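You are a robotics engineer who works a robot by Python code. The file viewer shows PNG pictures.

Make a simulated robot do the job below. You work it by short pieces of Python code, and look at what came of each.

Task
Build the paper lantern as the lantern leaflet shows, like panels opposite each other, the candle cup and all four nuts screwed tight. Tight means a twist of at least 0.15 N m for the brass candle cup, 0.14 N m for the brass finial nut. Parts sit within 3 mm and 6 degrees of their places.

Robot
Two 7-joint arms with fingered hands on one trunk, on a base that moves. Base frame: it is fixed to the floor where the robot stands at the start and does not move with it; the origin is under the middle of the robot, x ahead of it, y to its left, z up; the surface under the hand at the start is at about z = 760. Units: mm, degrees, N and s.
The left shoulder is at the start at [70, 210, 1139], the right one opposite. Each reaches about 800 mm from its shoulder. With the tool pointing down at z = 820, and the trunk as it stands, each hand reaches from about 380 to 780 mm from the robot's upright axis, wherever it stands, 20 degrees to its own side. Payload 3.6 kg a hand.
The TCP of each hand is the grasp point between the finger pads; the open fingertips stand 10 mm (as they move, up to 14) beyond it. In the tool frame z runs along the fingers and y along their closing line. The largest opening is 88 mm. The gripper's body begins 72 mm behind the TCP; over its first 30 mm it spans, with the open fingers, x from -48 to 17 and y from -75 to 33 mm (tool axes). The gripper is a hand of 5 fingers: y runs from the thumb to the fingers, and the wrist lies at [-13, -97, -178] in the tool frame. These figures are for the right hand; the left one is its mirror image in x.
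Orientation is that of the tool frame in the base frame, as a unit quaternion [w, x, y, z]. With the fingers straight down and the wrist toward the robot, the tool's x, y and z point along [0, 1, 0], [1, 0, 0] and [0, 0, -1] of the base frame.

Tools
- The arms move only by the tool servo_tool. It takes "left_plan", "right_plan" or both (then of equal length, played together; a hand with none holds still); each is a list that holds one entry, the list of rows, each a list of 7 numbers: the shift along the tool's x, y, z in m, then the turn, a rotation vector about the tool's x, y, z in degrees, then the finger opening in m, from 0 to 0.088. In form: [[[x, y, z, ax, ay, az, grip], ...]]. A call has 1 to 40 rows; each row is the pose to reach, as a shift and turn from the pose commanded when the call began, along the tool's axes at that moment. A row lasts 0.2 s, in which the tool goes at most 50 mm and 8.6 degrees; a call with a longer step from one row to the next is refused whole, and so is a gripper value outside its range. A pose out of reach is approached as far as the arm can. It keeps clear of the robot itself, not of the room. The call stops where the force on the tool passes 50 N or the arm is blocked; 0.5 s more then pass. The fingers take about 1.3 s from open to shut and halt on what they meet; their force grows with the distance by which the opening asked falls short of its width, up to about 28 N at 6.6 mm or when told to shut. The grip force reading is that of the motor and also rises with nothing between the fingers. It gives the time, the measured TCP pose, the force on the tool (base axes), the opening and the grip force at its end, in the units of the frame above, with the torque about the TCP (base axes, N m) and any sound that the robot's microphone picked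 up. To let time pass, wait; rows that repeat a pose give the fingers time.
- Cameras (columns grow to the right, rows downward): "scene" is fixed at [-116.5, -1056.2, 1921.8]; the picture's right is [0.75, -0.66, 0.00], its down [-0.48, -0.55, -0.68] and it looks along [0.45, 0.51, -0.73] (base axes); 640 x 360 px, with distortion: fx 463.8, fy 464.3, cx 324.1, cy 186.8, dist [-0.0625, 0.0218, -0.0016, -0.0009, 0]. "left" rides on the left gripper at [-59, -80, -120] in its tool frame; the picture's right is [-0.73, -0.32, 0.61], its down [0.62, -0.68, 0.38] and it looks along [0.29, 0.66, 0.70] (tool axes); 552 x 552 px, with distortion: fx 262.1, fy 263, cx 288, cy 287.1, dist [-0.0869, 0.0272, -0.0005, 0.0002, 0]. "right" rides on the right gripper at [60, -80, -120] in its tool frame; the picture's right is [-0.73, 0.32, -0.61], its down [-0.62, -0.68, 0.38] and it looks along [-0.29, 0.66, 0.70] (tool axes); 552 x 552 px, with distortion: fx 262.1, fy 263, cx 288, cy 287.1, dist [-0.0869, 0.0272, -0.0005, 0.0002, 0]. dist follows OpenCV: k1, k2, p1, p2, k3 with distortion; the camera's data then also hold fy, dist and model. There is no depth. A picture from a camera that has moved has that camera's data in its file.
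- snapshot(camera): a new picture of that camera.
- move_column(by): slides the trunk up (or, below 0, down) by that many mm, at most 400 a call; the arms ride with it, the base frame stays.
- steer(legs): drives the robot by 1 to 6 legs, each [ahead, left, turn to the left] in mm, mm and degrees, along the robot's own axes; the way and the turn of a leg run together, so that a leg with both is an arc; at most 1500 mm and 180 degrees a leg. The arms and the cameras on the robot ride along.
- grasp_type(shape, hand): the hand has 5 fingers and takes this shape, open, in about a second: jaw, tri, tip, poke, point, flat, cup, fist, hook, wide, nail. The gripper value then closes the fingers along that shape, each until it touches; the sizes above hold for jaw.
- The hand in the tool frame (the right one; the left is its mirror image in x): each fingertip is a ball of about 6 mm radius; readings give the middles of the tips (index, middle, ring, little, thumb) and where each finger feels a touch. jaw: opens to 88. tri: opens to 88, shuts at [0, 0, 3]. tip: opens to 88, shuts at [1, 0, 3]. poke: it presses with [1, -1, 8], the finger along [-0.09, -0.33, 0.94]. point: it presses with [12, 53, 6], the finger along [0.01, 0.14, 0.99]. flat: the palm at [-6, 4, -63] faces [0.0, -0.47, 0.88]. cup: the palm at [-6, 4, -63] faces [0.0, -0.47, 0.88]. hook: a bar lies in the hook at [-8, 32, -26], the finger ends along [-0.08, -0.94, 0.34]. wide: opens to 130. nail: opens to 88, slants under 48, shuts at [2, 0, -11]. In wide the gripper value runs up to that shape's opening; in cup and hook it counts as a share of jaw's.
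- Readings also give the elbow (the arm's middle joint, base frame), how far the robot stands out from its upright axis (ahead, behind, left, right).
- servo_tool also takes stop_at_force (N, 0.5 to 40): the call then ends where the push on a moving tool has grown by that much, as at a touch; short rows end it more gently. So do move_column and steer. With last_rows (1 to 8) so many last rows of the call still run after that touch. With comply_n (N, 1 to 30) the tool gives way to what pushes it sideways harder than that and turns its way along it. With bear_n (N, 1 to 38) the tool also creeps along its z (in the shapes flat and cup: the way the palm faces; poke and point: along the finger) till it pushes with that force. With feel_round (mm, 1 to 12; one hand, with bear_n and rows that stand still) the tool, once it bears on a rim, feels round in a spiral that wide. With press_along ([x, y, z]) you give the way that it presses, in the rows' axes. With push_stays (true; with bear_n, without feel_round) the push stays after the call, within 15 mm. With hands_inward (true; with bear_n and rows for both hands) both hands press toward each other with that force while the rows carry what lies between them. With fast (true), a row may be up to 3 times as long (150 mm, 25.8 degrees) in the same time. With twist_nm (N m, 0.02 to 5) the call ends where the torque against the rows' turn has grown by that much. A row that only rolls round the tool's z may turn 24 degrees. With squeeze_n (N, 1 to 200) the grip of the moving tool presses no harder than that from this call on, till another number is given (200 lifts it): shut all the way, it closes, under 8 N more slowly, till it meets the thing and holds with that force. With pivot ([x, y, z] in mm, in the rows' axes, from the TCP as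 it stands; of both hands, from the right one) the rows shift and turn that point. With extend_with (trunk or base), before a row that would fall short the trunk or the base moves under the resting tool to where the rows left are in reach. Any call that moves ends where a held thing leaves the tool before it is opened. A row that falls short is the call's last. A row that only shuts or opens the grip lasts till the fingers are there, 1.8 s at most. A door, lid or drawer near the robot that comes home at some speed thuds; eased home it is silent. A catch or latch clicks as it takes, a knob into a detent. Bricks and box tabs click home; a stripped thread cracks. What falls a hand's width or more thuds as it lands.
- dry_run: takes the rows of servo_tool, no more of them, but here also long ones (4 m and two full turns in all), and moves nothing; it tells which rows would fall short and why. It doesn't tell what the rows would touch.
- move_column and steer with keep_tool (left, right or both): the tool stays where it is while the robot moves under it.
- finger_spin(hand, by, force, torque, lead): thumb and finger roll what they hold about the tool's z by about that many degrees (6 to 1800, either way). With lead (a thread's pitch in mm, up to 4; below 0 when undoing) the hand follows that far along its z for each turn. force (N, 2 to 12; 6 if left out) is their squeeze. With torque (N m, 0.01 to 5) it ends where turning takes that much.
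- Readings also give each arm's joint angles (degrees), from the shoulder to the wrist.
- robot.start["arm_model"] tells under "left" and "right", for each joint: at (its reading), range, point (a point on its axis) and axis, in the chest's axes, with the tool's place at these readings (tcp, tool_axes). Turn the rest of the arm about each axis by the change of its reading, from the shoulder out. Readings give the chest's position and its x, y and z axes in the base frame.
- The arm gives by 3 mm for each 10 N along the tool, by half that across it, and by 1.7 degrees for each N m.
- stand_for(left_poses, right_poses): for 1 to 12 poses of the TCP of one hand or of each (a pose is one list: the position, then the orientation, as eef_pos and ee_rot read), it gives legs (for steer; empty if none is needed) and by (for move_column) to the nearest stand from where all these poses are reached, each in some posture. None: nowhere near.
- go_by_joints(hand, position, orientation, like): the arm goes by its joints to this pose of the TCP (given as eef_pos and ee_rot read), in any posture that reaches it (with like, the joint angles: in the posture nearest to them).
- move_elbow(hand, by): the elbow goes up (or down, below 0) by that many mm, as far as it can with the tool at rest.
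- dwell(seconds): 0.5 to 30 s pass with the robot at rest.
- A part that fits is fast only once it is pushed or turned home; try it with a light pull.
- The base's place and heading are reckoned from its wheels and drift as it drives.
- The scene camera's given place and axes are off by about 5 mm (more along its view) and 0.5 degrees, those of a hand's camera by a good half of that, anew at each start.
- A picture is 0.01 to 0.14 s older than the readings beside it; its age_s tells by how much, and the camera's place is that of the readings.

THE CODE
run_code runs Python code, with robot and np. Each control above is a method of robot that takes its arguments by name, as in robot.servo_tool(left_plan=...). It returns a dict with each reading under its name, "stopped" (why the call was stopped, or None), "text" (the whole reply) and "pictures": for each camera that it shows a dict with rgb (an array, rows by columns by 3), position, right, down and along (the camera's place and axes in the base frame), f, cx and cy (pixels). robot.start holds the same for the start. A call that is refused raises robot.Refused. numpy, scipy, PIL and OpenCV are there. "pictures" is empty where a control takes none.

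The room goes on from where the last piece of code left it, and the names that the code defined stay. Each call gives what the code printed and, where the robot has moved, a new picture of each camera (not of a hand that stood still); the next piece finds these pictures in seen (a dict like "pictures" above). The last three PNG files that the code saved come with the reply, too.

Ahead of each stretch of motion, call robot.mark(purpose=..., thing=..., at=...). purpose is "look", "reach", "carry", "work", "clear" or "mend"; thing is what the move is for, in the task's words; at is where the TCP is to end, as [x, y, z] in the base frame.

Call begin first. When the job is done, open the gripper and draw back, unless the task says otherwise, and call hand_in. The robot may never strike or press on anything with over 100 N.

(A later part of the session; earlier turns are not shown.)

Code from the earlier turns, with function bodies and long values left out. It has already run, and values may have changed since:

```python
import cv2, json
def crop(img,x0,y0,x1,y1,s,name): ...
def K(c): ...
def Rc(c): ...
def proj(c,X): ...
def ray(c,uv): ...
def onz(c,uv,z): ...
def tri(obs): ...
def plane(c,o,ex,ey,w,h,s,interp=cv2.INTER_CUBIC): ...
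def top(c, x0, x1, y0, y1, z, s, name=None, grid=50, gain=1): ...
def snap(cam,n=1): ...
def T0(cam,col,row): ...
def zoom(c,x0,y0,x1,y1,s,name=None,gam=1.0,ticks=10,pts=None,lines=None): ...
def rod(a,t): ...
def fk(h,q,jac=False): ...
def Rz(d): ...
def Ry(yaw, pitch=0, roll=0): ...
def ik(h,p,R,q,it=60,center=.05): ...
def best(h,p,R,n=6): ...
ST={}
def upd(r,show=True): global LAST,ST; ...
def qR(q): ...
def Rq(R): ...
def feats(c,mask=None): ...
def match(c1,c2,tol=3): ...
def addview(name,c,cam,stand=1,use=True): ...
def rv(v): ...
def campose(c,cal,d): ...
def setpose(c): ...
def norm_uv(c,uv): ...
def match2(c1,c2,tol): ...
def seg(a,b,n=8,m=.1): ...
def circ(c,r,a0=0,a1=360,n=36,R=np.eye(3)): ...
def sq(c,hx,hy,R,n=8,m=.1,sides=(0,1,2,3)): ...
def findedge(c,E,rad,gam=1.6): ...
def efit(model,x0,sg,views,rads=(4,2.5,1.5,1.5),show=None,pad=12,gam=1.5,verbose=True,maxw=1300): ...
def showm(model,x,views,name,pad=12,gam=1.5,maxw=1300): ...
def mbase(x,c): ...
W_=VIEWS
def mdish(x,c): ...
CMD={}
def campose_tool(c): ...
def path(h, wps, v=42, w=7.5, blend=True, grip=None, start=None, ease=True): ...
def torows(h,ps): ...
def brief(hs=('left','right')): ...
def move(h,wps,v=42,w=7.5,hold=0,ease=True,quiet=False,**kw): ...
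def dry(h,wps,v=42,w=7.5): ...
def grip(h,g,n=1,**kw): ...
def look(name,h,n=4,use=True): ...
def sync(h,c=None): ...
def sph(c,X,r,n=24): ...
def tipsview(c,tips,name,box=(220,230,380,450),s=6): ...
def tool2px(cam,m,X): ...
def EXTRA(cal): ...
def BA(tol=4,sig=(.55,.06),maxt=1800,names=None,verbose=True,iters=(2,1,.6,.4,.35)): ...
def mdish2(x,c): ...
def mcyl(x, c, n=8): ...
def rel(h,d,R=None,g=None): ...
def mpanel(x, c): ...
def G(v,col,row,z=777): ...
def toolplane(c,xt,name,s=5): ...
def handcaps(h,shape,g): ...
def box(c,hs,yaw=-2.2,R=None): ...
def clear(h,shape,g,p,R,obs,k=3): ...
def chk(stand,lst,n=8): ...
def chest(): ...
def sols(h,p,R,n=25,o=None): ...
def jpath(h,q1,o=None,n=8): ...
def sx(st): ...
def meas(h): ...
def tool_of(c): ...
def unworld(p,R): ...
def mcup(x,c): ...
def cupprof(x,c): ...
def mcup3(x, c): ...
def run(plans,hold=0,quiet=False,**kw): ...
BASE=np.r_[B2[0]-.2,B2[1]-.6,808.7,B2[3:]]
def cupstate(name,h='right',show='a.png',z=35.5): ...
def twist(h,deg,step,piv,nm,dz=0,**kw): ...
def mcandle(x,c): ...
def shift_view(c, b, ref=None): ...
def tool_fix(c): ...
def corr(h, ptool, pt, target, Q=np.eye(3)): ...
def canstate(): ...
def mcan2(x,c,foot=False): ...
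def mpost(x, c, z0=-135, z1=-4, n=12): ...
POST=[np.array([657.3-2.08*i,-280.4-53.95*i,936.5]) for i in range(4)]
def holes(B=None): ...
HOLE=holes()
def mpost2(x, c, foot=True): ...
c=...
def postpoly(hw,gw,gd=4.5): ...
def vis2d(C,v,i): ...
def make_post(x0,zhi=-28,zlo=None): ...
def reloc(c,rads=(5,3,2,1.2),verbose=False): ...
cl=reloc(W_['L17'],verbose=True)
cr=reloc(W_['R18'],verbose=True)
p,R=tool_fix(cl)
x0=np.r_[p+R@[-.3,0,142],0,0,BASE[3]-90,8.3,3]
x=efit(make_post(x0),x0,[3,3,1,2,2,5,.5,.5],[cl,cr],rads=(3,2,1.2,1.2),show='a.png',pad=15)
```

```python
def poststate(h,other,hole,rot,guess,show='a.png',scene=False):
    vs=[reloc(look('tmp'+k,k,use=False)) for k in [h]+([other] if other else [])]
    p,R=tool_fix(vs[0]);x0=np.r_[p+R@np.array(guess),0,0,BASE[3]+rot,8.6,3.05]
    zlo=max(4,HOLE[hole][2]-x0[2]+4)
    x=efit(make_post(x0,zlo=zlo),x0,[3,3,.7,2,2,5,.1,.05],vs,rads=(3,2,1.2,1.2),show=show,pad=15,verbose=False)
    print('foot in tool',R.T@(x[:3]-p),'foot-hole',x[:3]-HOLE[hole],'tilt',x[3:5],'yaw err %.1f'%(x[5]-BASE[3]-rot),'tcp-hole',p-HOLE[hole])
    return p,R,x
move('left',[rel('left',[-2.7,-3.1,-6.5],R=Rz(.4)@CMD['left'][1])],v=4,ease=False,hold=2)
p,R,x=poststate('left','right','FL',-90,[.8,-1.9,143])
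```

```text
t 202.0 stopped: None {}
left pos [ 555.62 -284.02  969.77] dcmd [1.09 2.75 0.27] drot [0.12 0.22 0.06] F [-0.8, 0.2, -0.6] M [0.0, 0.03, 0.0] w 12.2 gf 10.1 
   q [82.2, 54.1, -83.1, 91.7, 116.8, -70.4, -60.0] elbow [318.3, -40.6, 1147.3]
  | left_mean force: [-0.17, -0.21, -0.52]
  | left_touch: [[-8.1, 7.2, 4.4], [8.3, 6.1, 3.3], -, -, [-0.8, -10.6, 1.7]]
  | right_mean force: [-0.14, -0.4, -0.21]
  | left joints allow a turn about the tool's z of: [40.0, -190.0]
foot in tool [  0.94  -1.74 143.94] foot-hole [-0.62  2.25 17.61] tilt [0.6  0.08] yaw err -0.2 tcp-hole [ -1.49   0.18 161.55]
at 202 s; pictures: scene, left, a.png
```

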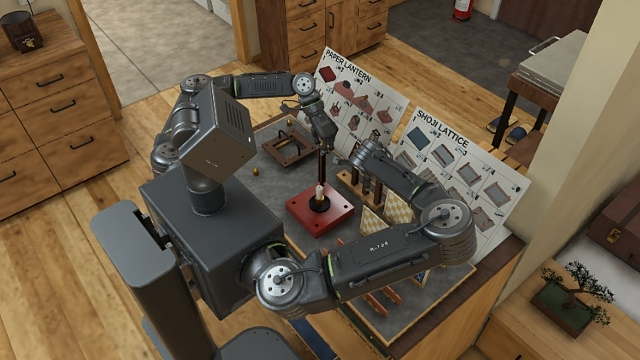

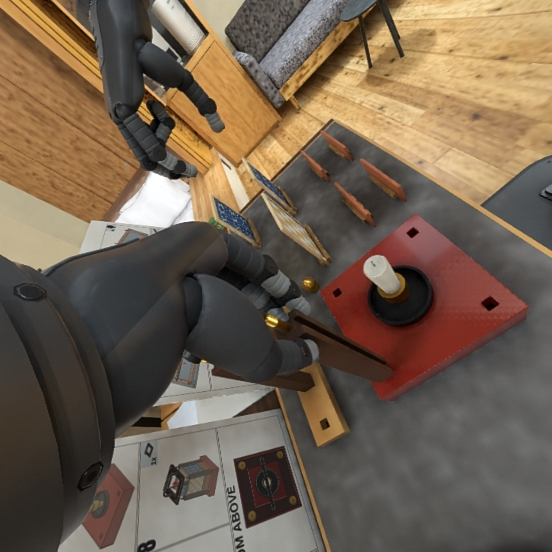

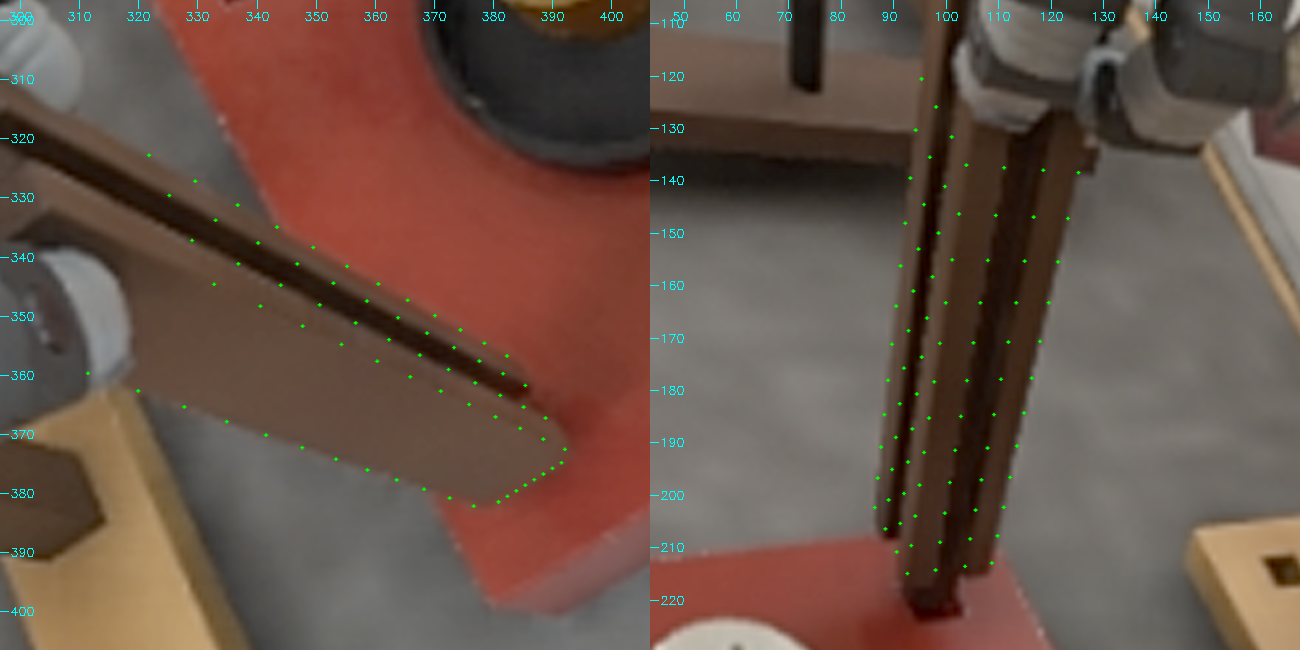

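```python
move('left',[rel('left',[.6,-2.1,-1.2])],v=2,ease=False,hold=2)
p,R,x=poststate('left','right','FL',-90,[.9,-1.8,143.5])
```

```text
t 202.9 stopped: None {}
left pos [ 554.82 -287.72  969.17] dcmd [-0.31  1.15  0.87] drot [0.12 0.22 0.06] F [-0.5, -0.4, 0.0] M [0.03, 0.03, -0.03] w 12.2 gf 9.5 
   q [82.1, 53.9, -83.1, 91.9, 116.5, -70.1, -59.6] elbow [318.3, -38.9, 1147.0]
  | left_mean force: [0.36, -0.3, -0.98]
  | left_touch: [[-7.9, 7.2, 4.3], [8.2, 6.6, 3.7], -, -, [-1.1, -11.1, 2.3]]
  | right_mean force: [-0.29, -0.22, 0.06]
  | left joints allow a turn about the tool's z of: [40.0, -190.0]
foot in tool [  0.86  -1.88 144.08] foot-hole [-0.78 -0.36 16.24] tilt [0.44 0.12] yaw err 0.1 tcp-hole [ -1.36  -2.43 160.32]
at 203 s; pictures: scene, a.png
```

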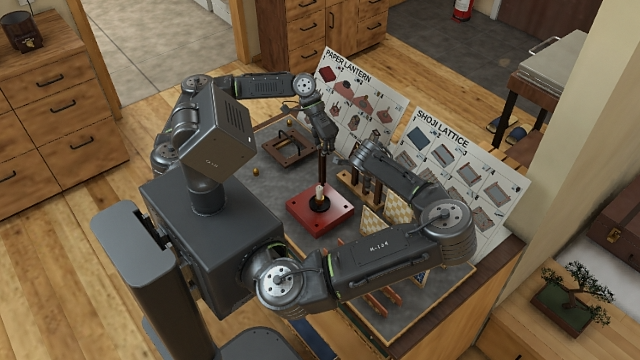

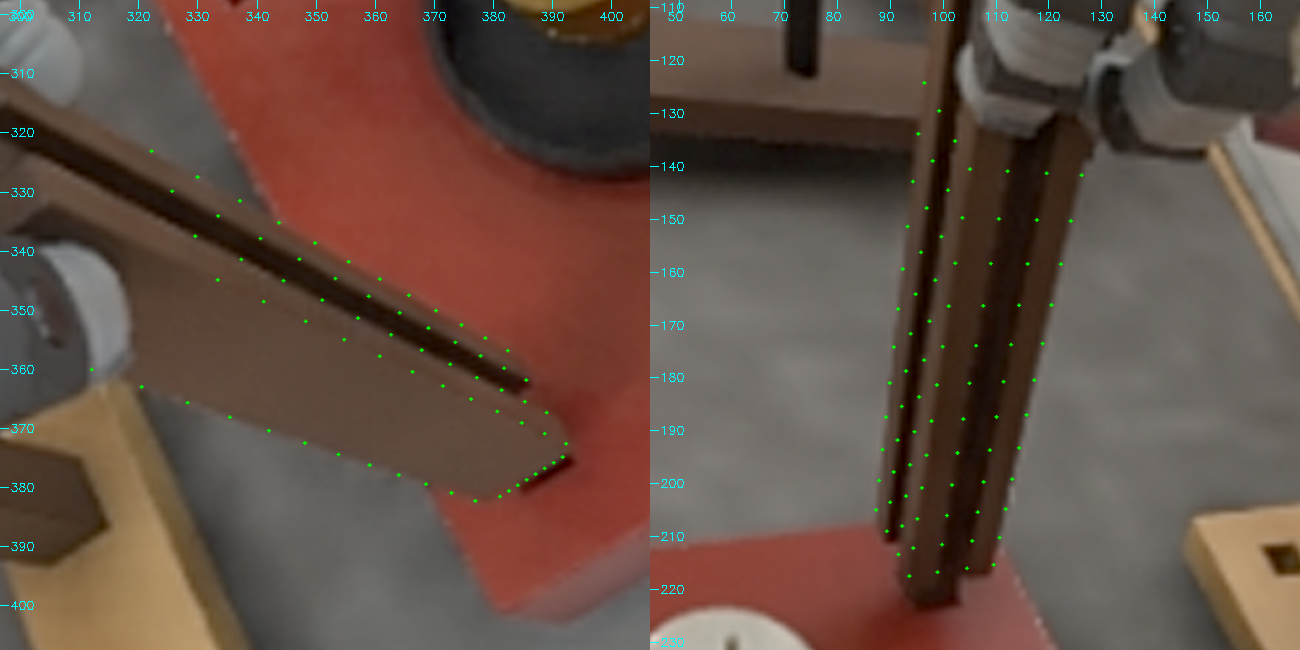

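```python
run({'left':[rel('left',[.7,.3,-.5])]+[rel('left',[.7,.3,-2*i]) for i in range(1,11)]},stop_at_force=3)
p,R,x=poststate('left','right','FL',-90,[.9,-1.8,143.8])
```

```text
t 205.8 stopped: stopped in row 11 (left hand): the force on the tool changed by as much as was asked; the commanded pose now lies on the row's line, as far along as the tool got {}
left pos [ 557.52 -287.62  952.17] dcmd [1.69 0.94 0.  ] drot [0.12 0.22 0.06] F [-0.6, -0.2, 1.3] M [0.02, 0.01, 0.0] w 11.3 gf 10.0 
   q [80.2, 53.3, -83.2, 91.0, 115.7, -68.9, -60.8] elbow [318.5, -39.3, 1140.4]
  | left_touch: [[-8.5, 6.9, 3.6], [7.7, 8.1, 2.6], -, -, [0.0, -11.1, 3.6]]
  | left joints allow a turn about the tool's z of: [50.0, -190.0]
  | stopped in row 11 (left hand): the force on the tool changed by as much as was asked; the commanded pose now lies on the row's line, as far along as the tool got
foot in tool [ -0.01  -2.62 143.97] foot-hole [0.36 0.05 0.23] tilt [0.85 0.62] yaw err -0.3 tcp-hole [  0.68  -2.97 144.19]
at 206 s; pictures: scene, left, a.png
```

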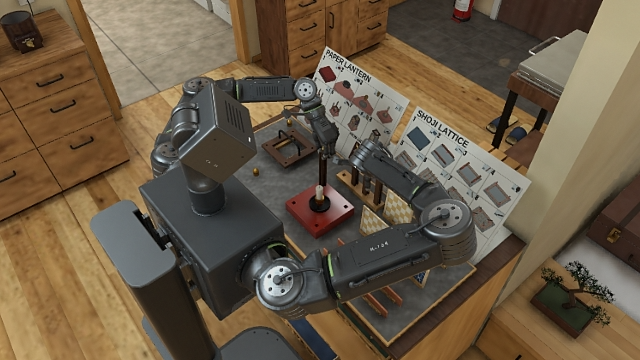

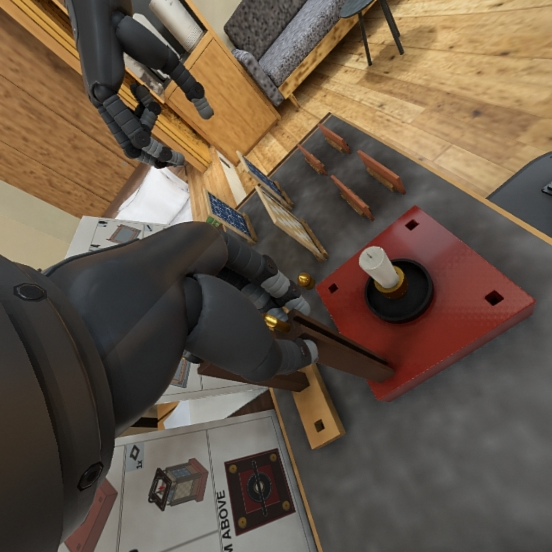

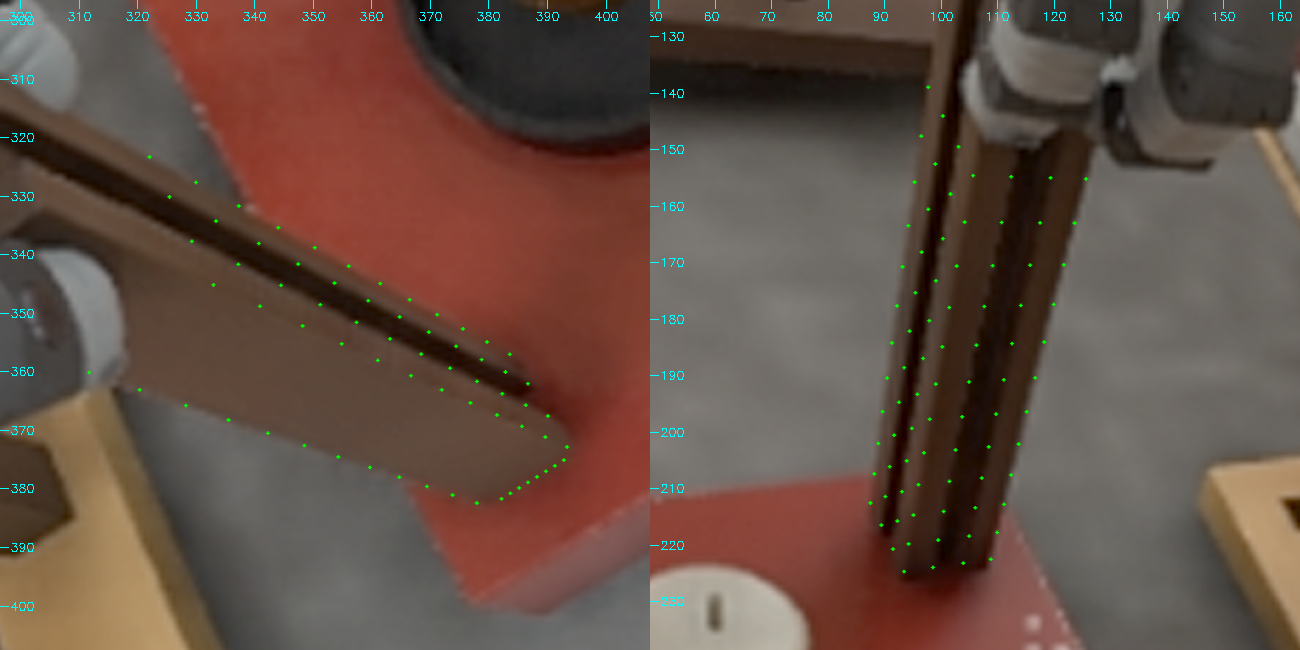

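```python
robot.mark(purpose='work',thing='post',at=[557,-285,951])
run({'left':[rel('left',[-1.2,1.7,0])]*6},bear_n=7,squeeze_n=14)
p,R,x=poststate('left','right','FL',-90,[.5,-2,143.3])
robot.mark(purpose='clear',thing='post',at=[580,-250,1010])
run({'left':[rel('left',[0,0,1],g=34)]},quiet=True,squeeze_n=200)
print(ST['left_width'])
move('left',[rel('left',[0,0,45]),([575,-225,1015],Ry(-75),34)],v=25,hold=1)
vs=[reloc(look('tmp'+k,k,use=False)) for k in ('left','right')]
def standing(hole,rot,vs,show=None):
    x0=np.r_[HOLE[hole],0,0,BASE[3]+rot,8.6,3.05]
    x=efit(make_post(x0,zhi=-4),x0,[1,1,.7,2,2,5,.1,.05],vs,rads=(3,2,1.2,1.2),show=show,pad=15,verbose=False)
    top=x[:3]+rv([x[3],x[4],0])[:,2]*148
    print(hole,'foot-hole',x[:3]-HOLE[hole],'top',top-HOLE[hole],'yaw err %.1f'%(x[5]-BASE[3]-rot));return x
standing('FL',-90,vs,'b.png')
```

```text
t 207.2 stopped: None {}
left pos [ 555.02 -286.72  953.07] dcmd [0.39 0.15 0.  ] drot [0.01 0.11 0.17] F [0.2, 0.1, 5.5] M [0.01, -0.03, 0.0] w 10.6 gf 14.2 
   q [79.9, 53.7, -83.1, 91.3, 115.7, -68.8, -61.1] elbow [317.5, -40.7, 1141.7]
  | left_mean force: [0.45, 0.32, 4.97]
  | left_touch: [[-7.9, 6.9, 4.7], [7.3, 7.7, 2.5], -, -, [0.8, -11.0, 2.0]]
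  | right_mean force: [0.15, 0.07, 0.12]
  | left joints allow a turn about the tool's z of: [40.0, -190.0]
foot in tool [  1.56  -1.2  143.89] foot-hole [ 0.42  0.13 -0.04] tilt [ 0.5  -0.27] yaw err -0.7 tcp-hole [ -1.5   -1.28 143.84]
33.0
t 211.9 stopped: None {}
left pos [ 576.99 -223.65 1010.18] dcmd [ 1.99  1.35 -4.82] drot [-0.11 -0.02 -0.13] F [0.4, 0.1, -0.4] M [0.01, -0.02, 0.04] w 33.0 gf 0.0 
   q [84.3, 60.7, -78.8, 89.7, 114.7, -70.8, -49.9] elbow [290.6, -18.0, 1161.1]
  | left joints allow a turn about the tool's z of: [30.0, -160.0]
FL foot-hole [ 0.11 -0.02  0.14] top [  0.39  -0.04 148.14] yaw err -0.9
at 212 s; pictures: scene, left, a.png, b.png
```

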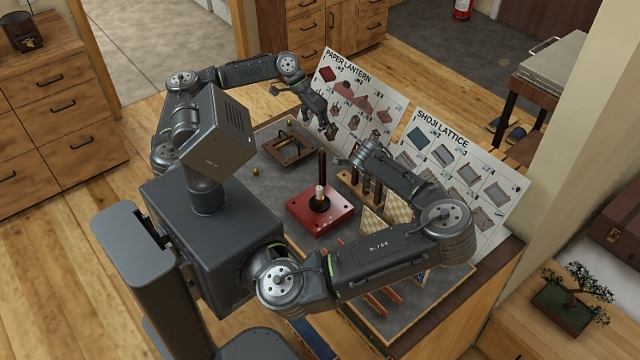

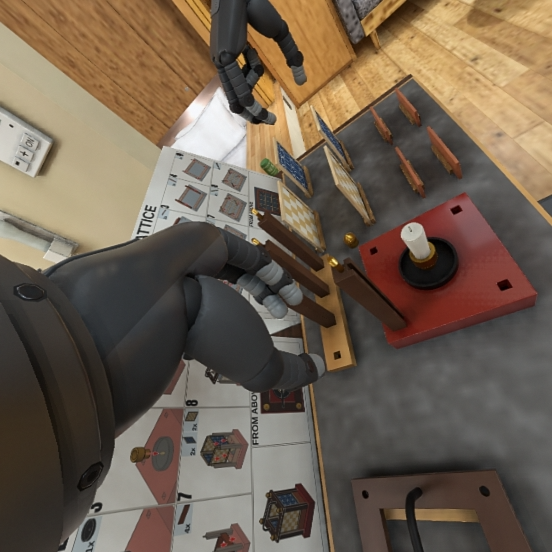

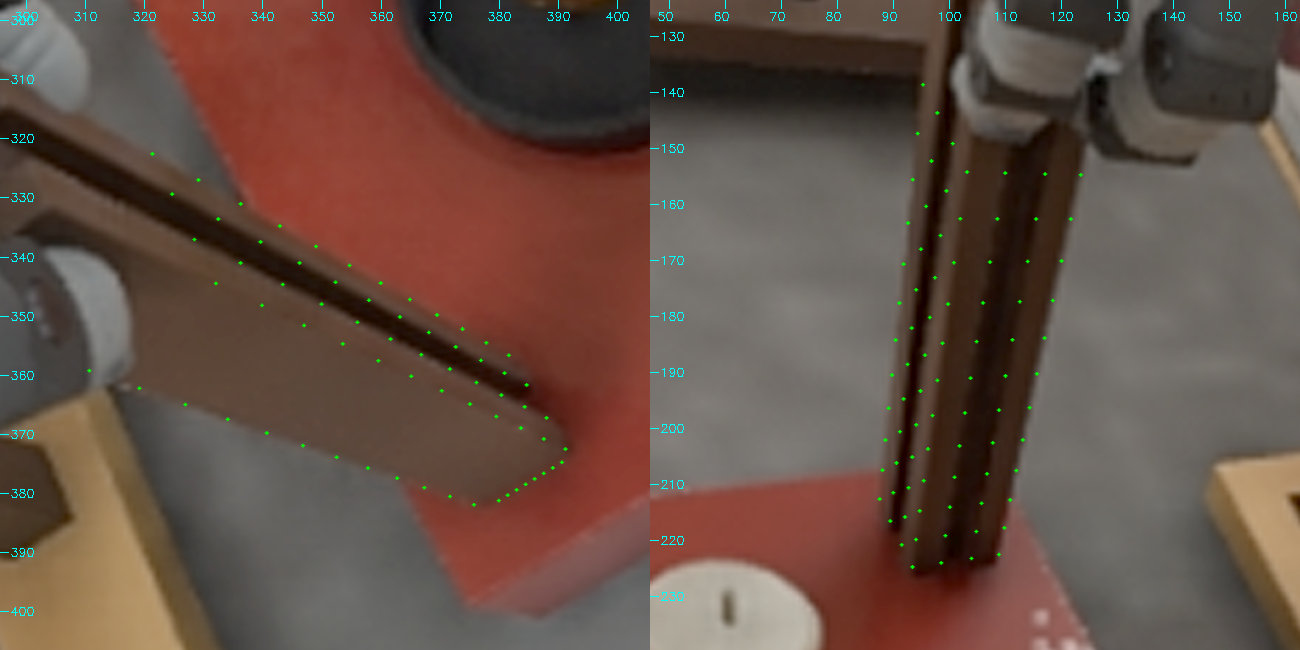

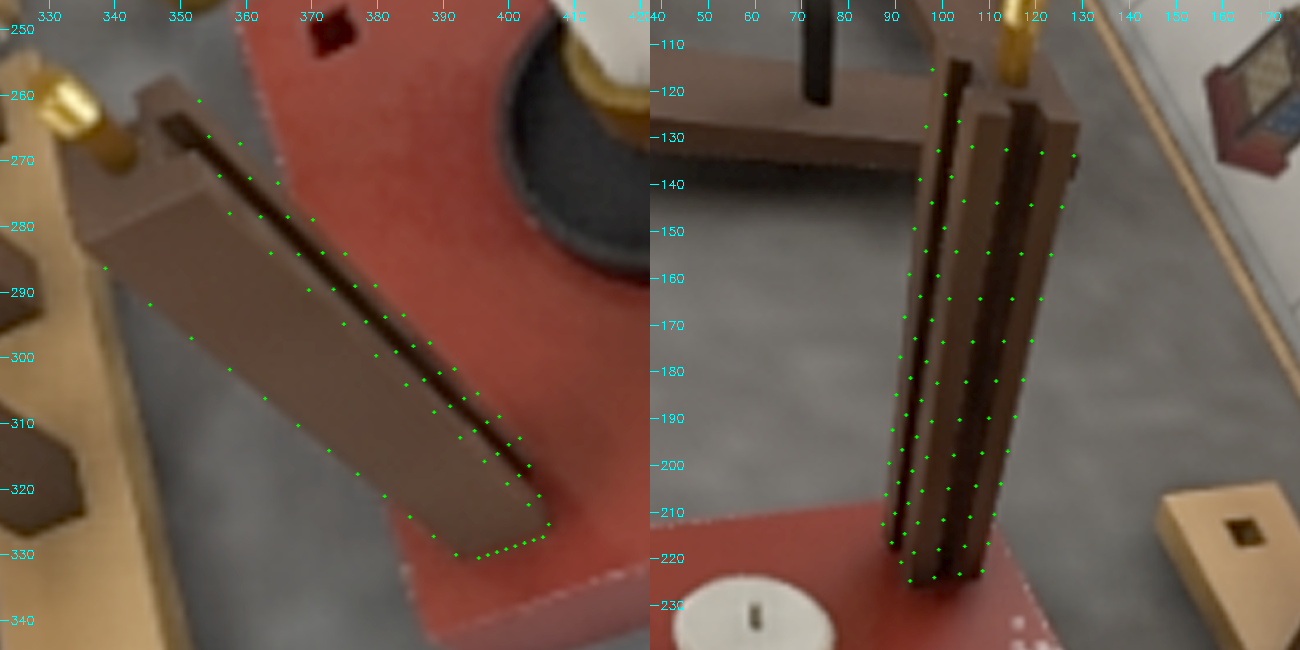

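```python
CMD['left']=(meas('left')[0]+[-.7,-.5,0],CMD['left'][1]);CMD['right']=(meas('right')[0]+[1,0,0],CMD['right'][1])
robot.mark(purpose='reach',thing='post',at=[653,-388,929])
run({'right':path('right',[([640,-395,995],Ry(-2.2),34),([653,-388.5,985],Ry(-2.2),33),([653,-388.5,960],Ry(-2.2),32)],v=25),'left':path('left',[([575,-185,1005],Ry(-75),34)],v=12)},hold=2)
c=look('R19','right');p,R=tool_of(c)
x0=np.r_[POST[2]-[0,0,148],0,0,-2.2,8.6,3.05]
x=efit(make_post(x0,zhi=-3),x0,[3,3,.3,.2,.2,.5,0,0],[c],rads=(4,2.5,1.2,1.2),show='a.png',pad=30);print(p,R.T@(x[:3]+[0,0,148]-p))
```

```text
t 214.8 stopped: None {}
right pos [ 652.59 -388.94  961.77] dcmd [-0.41 -0.44  1.77] drot [ 0.56 -0.42  0.34] F [0.2, -0.3, 0.3] M [0.01, 0.04, -0.03] w 31.6 gf 0.0 
   q [98.0, -0.8, -108.2, 71.4, 65.1, -66.5, 84.4] elbow [422.9, -659.6, 1206.2]
left pos [ 573.25 -185.14 1006.38] dcmd [-1.75 -0.14  1.38] drot [-0.09 -0.14 -0.13] F [0.0, -0.1, 0.2] M [0.03, 0.0, 0.0] w 33.0 gf 0.1 
   q [83.8, 63.8, -79.2, 86.8, 116.9, -72.8, -56.0] elbow [276.2, -11.2, 1162.3]
  | left_mean force: [-0.2, 0.11, 0.22]
  | right_mean force: [-0.05, 0.28, 0.06]
  | left joints allow a turn about the tool's z of: [20.0, -150.0]
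  | right joints allow a turn about the tool's z of: [40.0, -100.0]
fit [ 652.9  -388.43  788.53    0.04   -0.06   -1.82    8.6     3.05] sd [0.13 0.11 0.3  0.11 0.14 0.41 0.   0.  ] med res 0.07 n 47 / 52
[ 652.48 -388.82  963.03] [ 0.09  0.25 26.5 ]
at 215 s; pictures: scene, right, left, a.png
```

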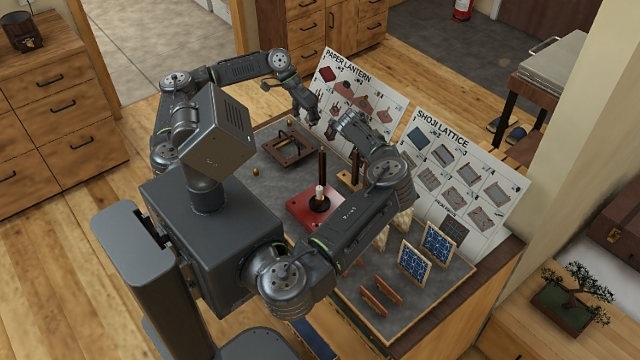

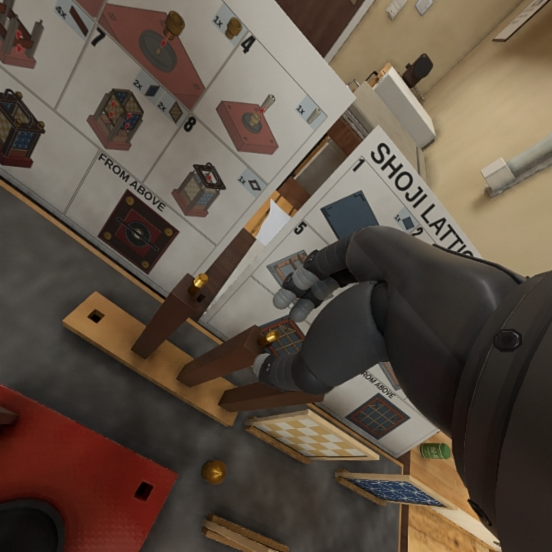

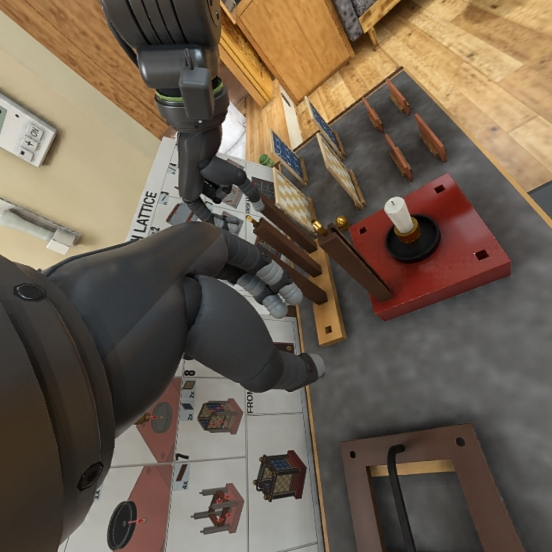

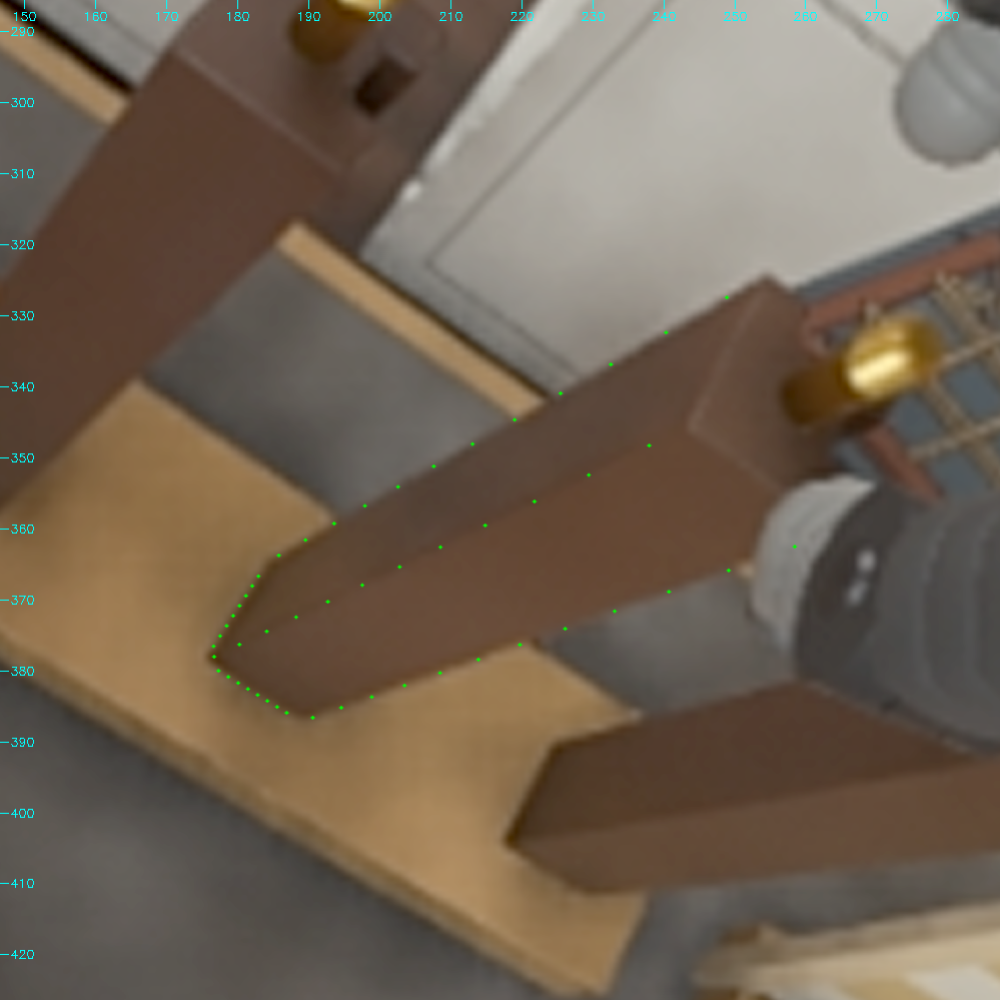

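```python
CMD['right']=(CMD['right'][0]+[-.3,-.3,1.5],rv([.4,-.35,.25])@CMD['right'][1])
move('right',[(CMD['right'][0]+[.9,.1,-33],Ry(-2.1),27)],v=11,hold=1,quiet=True)
grip('right',4,squeeze_n=10)
robot.mark(purpose='carry',thing='post',at=[437,-394,951])
if 9<ST['right_width']<18:
    move('right',[rel('right',[0,0,22])],v=7,ease=False,stop_at_force=6)
    if not LAST['stopped']:
        H=HOLE['NR'];Rt=Ry(BASE[3]+90)
        wp=[rel('right',[-4,0,28]),([560,-400,980],Ry(35)),(np.r_[H[:2],0]+[0,0,975],Rt)]
        r=dry('right',wp)
        if 'every row' in r['text']:
            move('right',wp,v=25,w=7,hold=3)
            p,R,x=poststate('right','left','NR',90,[0,-1,142])
```

```text
t 217.5 stopped: None {}
right pos [ 653.49 -388.44  929.27] dcmd [-0.11  0.26  0.77] drot [ 0.17 -0.01 -0.24] F [0.0, -0.1, -0.3] M [0.02, -0.02, 0.0] w 13.4 gf 9.9 
   q [92.6, -1.3, -106.5, 69.1, 60.2, -67.1, 84.2] elbow [426.3, -654.8, 1179.0]
  | left_mean force: [0.18, -0.17, 0.14]
  | right_mean force: [-0.22, 0.01, -0.06]
  | right_touch: [[6.5, 7.6, 4.1], [-5.8, 9.5, 3.3], -, -, [-0.3, -9.3, 2.3]]
  | right joints allow a turn about the tool's z of: [40.0, -100.0]
t 218.8 stopped: None {}
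right pos [ 651.39 -389.64  950.17] dcmd [-2.21 -0.94 -0.33] drot [ 0.17 -0.01 -0.24] F [-0.3, -0.2, -0.4] M [0.01, -0.02, -0.04] w 13.6 gf 10.2 
   q [94.4, -0.6, -104.8, 70.3, 61.5, -69.0, 83.2] elbow [425.5, -661.1, 1187.7]
  | right_touch: [[7.3, 8.2, 3.5], [-6.4, 9.4, 3.0], -, -, [0.3, -9.6, 1.8]]
  | right joints allow a turn about the tool's z of: [40.0, -100.0]
14 every row is in reach
right fingertips at the last pose, as now bent (base frame): [[429.0, -383.0, 972.0], [443.0, -384.0, 972.0], [456.0, -401.0, 1030.0], [466.0, -402.0, 1034.0], [435.0, -409.0, 973.0]]
t 223.4 stopped: None {}
right pos [ 434.08 -394.16  975.35] dcmd [-2.58 -0.05  0.35] drot [ 0.11 -0.35 -0.23] F [0.4, -0.2, -2.0] M [0.01, 0.01, -0.04] w 12.2 gf 10.6 
   q [96.4, 22.5, -100.4, 113.6, 89.0, -43.3, 4.5] elbow [412.5, -783.0, 1206.6]
  | left_mean force: [-0.03, -0.02, 0.08]
  | right_mean force: [-0.01, 0.0, -0.31]
  | right_touch: [[8.0, 8.0, 4.9], [-6.5, 8.8, 3.2], -, -, [0.3, -8.8, 2.4]]
  | right joints allow a turn about the tool's z of: [130.0, -90.0]
foot in tool [ -0.66   1.01 142.88] foot-hole [-0.24  2.38 24.66] tilt [-0.4  -0.71] yaw err 0.6 tcp-hole [ -2.04   1.27 167.53]
at 223 s; pictures: scene, right, a.png
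```

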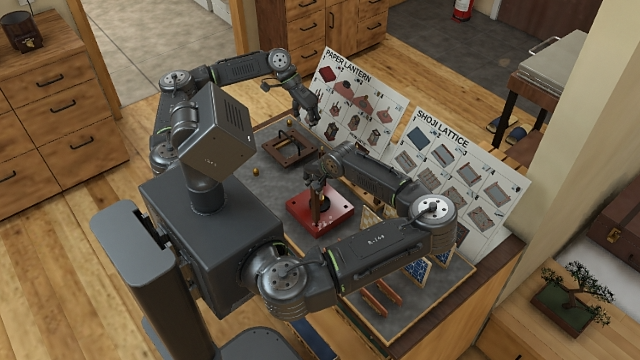

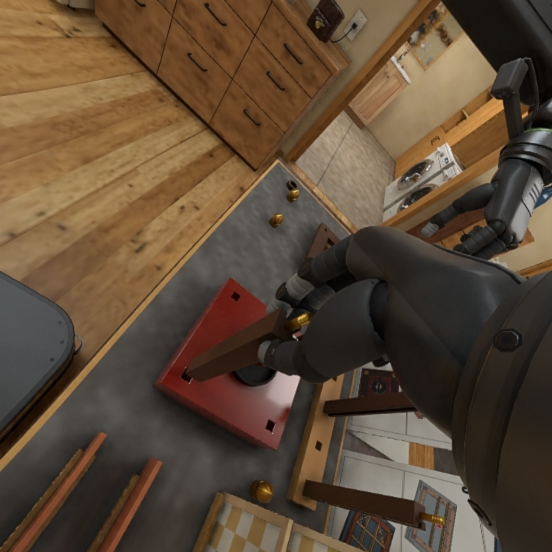

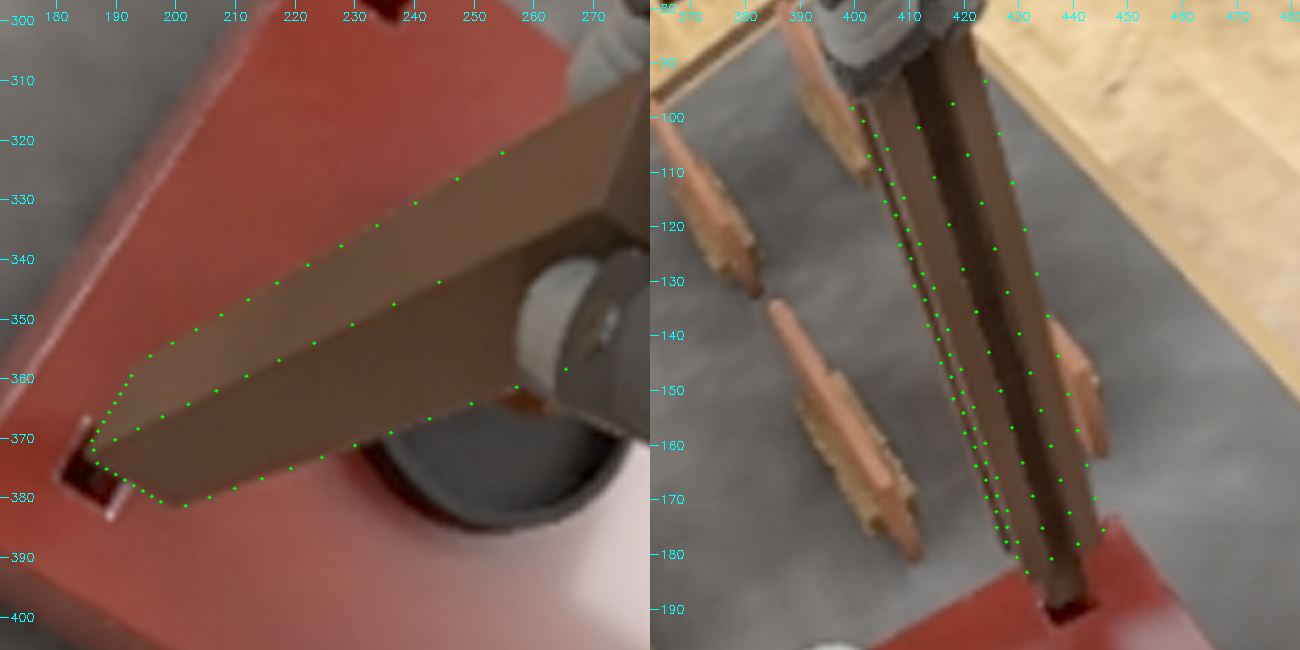

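```python
move('right',[rel('right',[0,-2.2,-6.5],R=Rz(-.4)@CMD['right'][1])],v=3,ease=False,hold=2)
p,R,x=poststate('right','left','NR',90,[-.7,1,142.9])
```

```text
t 224.4 stopped: None {}
right pos [ 435.68 -394.96  968.35] dcmd [-0.98  1.35 -0.15] drot [ 0.11 -0.35  0.17] F [-0.5, -0.4, -0.4] M [0.02, 0.0, 0.02] w 12.3 gf 7.2 
   q [95.7, 22.6, -100.8, 113.5, 88.2, -42.9, 4.4] elbow [412.1, -782.5, 1198.9]
  | left_mean force: [0.21, 0.17, -0.05]
  | right_mean force: [0.49, 0.31, -0.05]
  | right_touch: [[8.5, 8.2, 3.7], [-6.6, 9.2, 4.2], -, -, [0.4, -9.5, 3.2]]
  | right joints allow a turn about the tool's z of: [130.0, -90.0]
foot in tool [  1.31  -1.12 143.01] foot-hole [-2.17 -0.99 19.09] tilt [-0.99  0.92] yaw err -7.5 tcp-hole [ -1.86  -0.13 162.11]
at 224 s; pictures: scene, right, a.png
```

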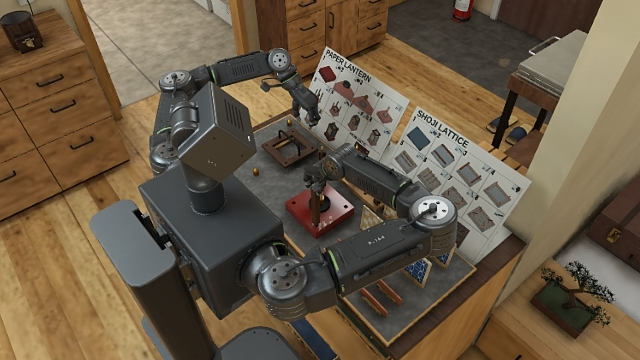

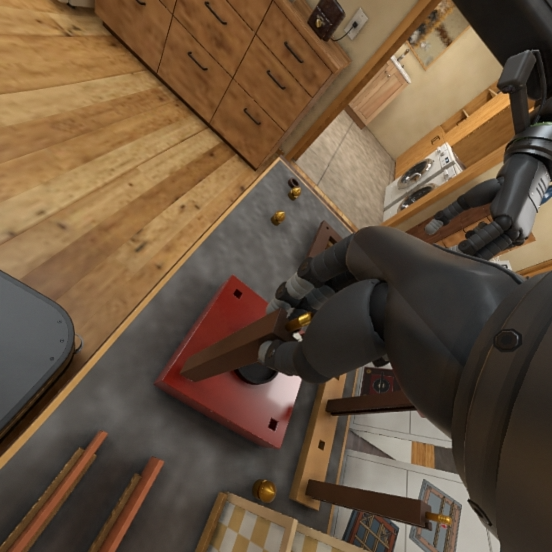

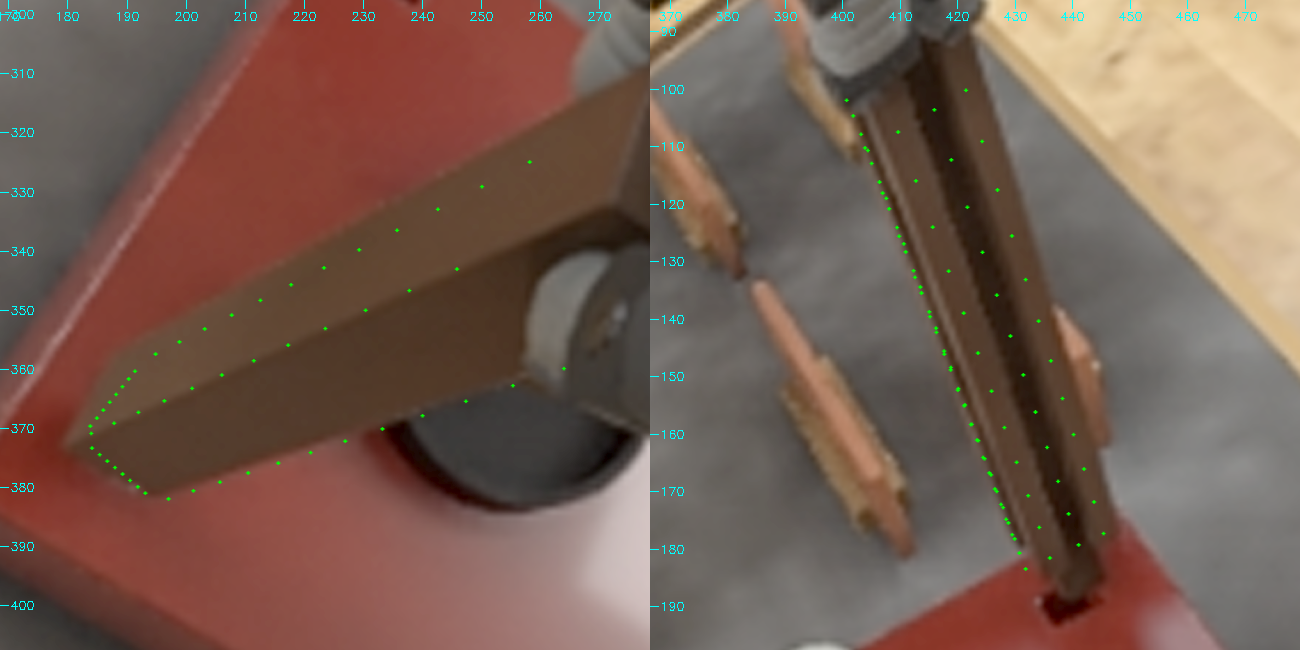

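```python
p,R,x=poststate('right','left','NR',90,[6,-1,142.9])
print(ST['right_fingertips'])
zoom(W_['tmpleft'],420,165,465,210,20,'b.png',1.8,ticks=5)
```

```text
foot in tool [  4.6   -2.64 142.58] foot-hole [-5.5  -2.36 19.45] tilt [ 1.52 -0.61] yaw err 20.5 tcp-hole [ -1.83  -0.14 162.06]
[[7.9, 12.1, 3.9], [-8.0, 13.0, 4.1], [-20.7, -3.8, -55.5], [-30.2, -4.6, -58.5], [0.0, -14.1, 3.4]]
at 224 s; pictures: a.png, b.png
```

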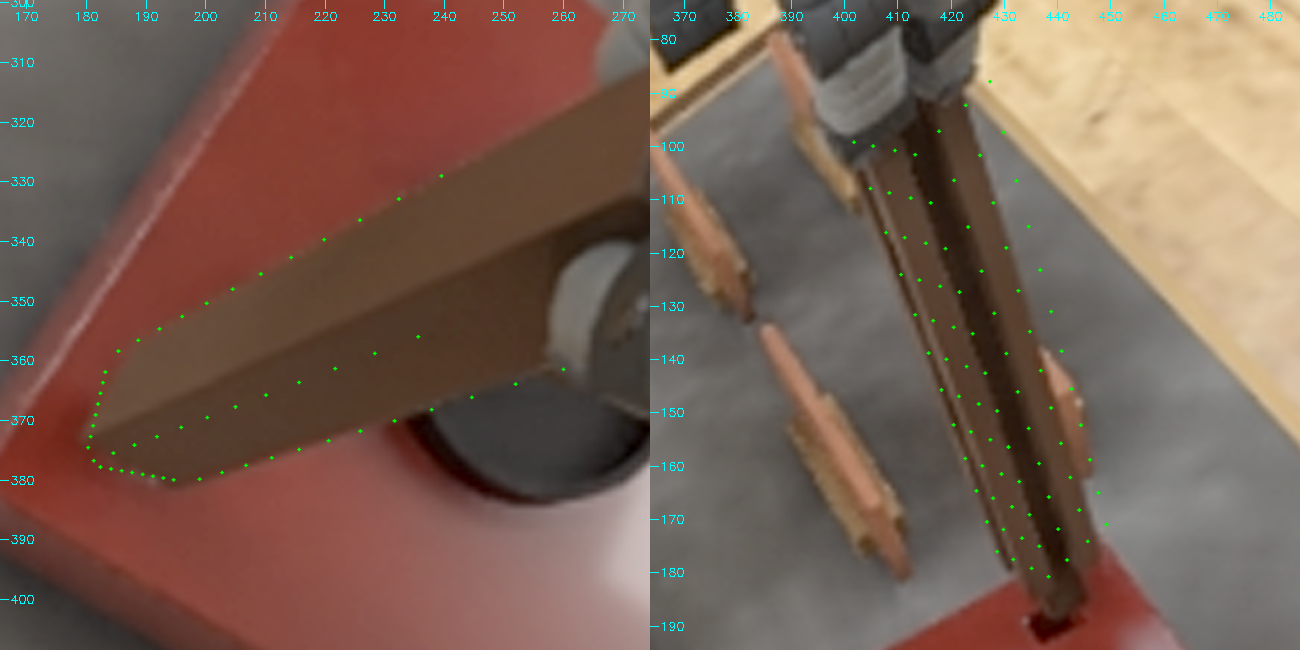

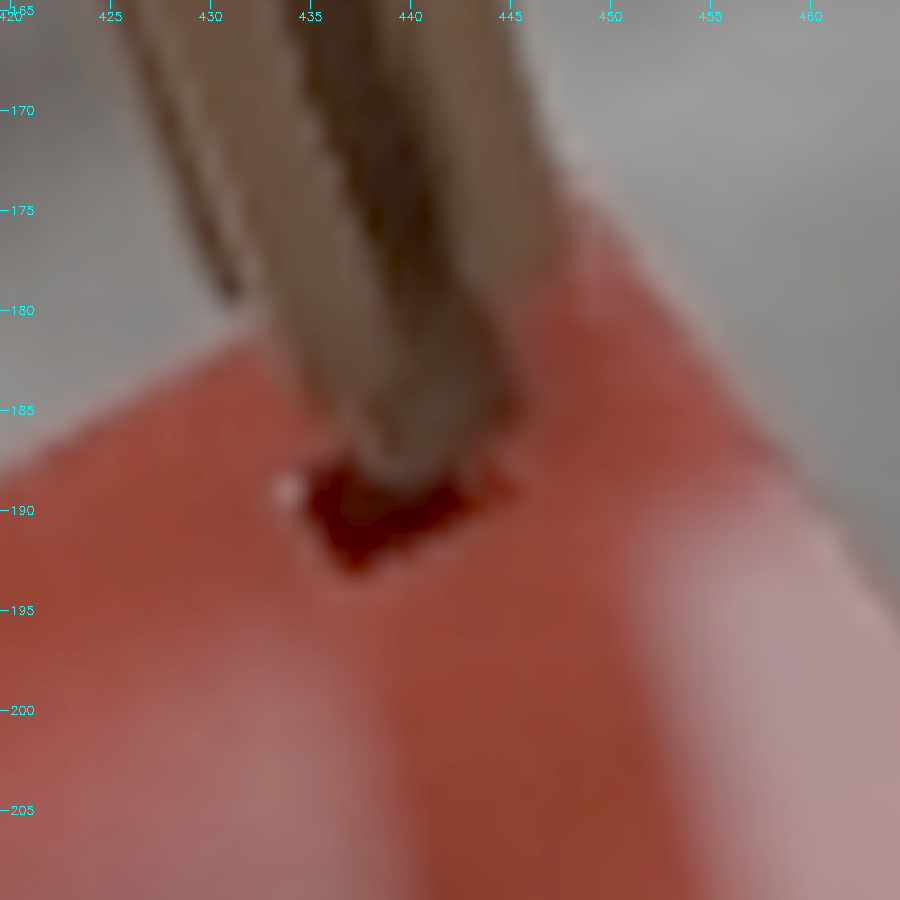

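```python
from scipy.ndimage import gaussian_filter
def gradimg(c):
    if 'gx' not in c:
        im=255*(c['rgb']/255.)**(1/1.6)
        c['gx']=np.stack([gaussian_filter(im[...,k],.7,order=(0,1)) for k in range(3)],-1);c['gy']=np.stack([gaussian_filter(im[...,k],.7,order=(1,0)) for k in range(3)],-1)
    return c['gx'],c['gy']
def score(model,x,views):
    s=[]
    for c in views:
        E=model(x,c);p=proj(c,E[:,:3]);t=proj(c,E[:,:3]+.2*E[:,3:6])-p;t/=np.linalg.norm(t,axis=1)[:,None]+1e-9
        gx,gy=gradimg(c);pp=p.astype(np.float32)[None]
        a=cv2.remap(gx.astype(np.float32),pp[...,0],pp[...,1],cv2.INTER_LINEAR)[0];b=cv2.remap(gy.astype(np.float32),pp[...,0],pp[...,1],cv2.INTER_LINEAR)[0]
        s.append(np.sqrt(np.linalg.norm(-a*t[:,1:2]+b*t[:,0:1],axis=1)).mean())
    return np.mean(s)
def poststate(h,other,hole,rot,guess,show='a.png',R_=8,top=(0,-.5)):
    vs=[reloc(look('tmp'+k,k,use=False)) for k in [h]+([other] if other else [])]
    p,R=tool_fix(vs[0]);x0=np.r_[p+R@np.array(guess),0,0,BASE[3]+rot,8.6,3.05];T=p+R@np.r_[top,3]
    zlo=max(4,HOLE[hole][2]-x0[2]+4);m=make_post(x0,zlo=zlo);C=[]
    for dx in np.arange(-R_,R_+.1,1):
        for dy in np.arange(-R_,R_+.1,1):
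            x=x0.copy();x[:2]+=dx,dy;d=T-x[:3];x[3]=np.degrees(-d[1]/d[2]);x[4]=np.degrees(d[0]/d[2]);C.append((score(m,x,vs),x))
    C.sort(key=lambda a:-a[0]);F=[efit(m,x,[3,3,.7,1,1,3,.1,.05],vs,rads=(2,1.2,1.2),verbose=False) for s,x in C[:3]]
    x=max(F,key=lambda x:score(m,x,vs))
    if show: showm(m,x,vs,show,15)
    print('foot in tool',R.T@(x[:3]-p),'foot-hole',x[:3]-HOLE[hole],'tilt',x[3:5],'yaw err %.1f'%(x[5]-BASE[3]-rot),'tcp-hole',p-HOLE[hole])
    return p,R,x
p,R,x=poststate('right','left','NR',90,[2,0,142.9])
```

```text
foot in tool [  3.39  -1.27 144.47] foot-hole [-4.27 -1.05 17.67] tilt [-1.73  1.34] yaw err 2.2 tcp-hole [ -1.89  -0.14 162.16]
at 224 s; pictures: a.png
```

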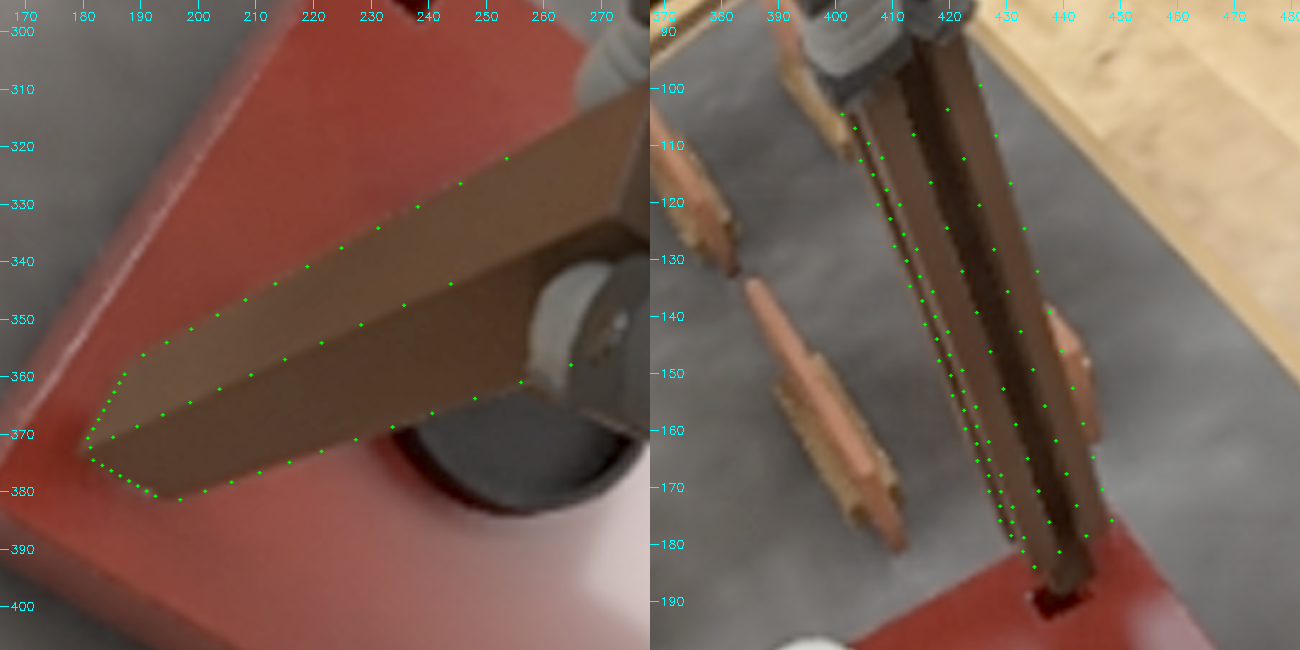

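```python
run({'right':[rel('right',[0,0,0])]*5},squeeze_n=14)
p,R,x=poststate('right','left','NR',90,[2,0,143])
print(W_['tmpleft']['std'],W_['tmpright']['std'])
```

```text
t 225.5 stopped: None {}
right pos [ 435.58 -395.26  968.15] dcmd [-1.08  1.05 -0.35] drot [ 0.11 -0.35  0.17] F [0.2, 0.7, -0.4] M [0.01, 0.0, -0.02] w 13.0 gf 9.9 
   q [95.7, 22.7, -100.8, 113.5, 88.2, -42.9, 4.4] elbow [412.1, -782.5, 1198.9]
  | left_mean force: [-0.12, -0.04, -0.12]
  | right_mean force: [0.08, -0.06, -0.49]
  | right_touch: [[7.7, 7.4, 3.7], [-5.7, 9.5, 2.3], -, -, [0.0, -8.9, 1.6]]
  | right joints allow a turn about the tool's z of: [130.0, -90.0]
foot in tool [ -2.3   -4.56 143.31] foot-hole [ 2.12 -4.58 17.44] tilt [-2.68 -1.26] yaw err 2.9 tcp-hole [ -0.97  -0.06 160.74]
5.706656931358821 0.8740262890384441
at 226 s; pictures: scene, a.png
```

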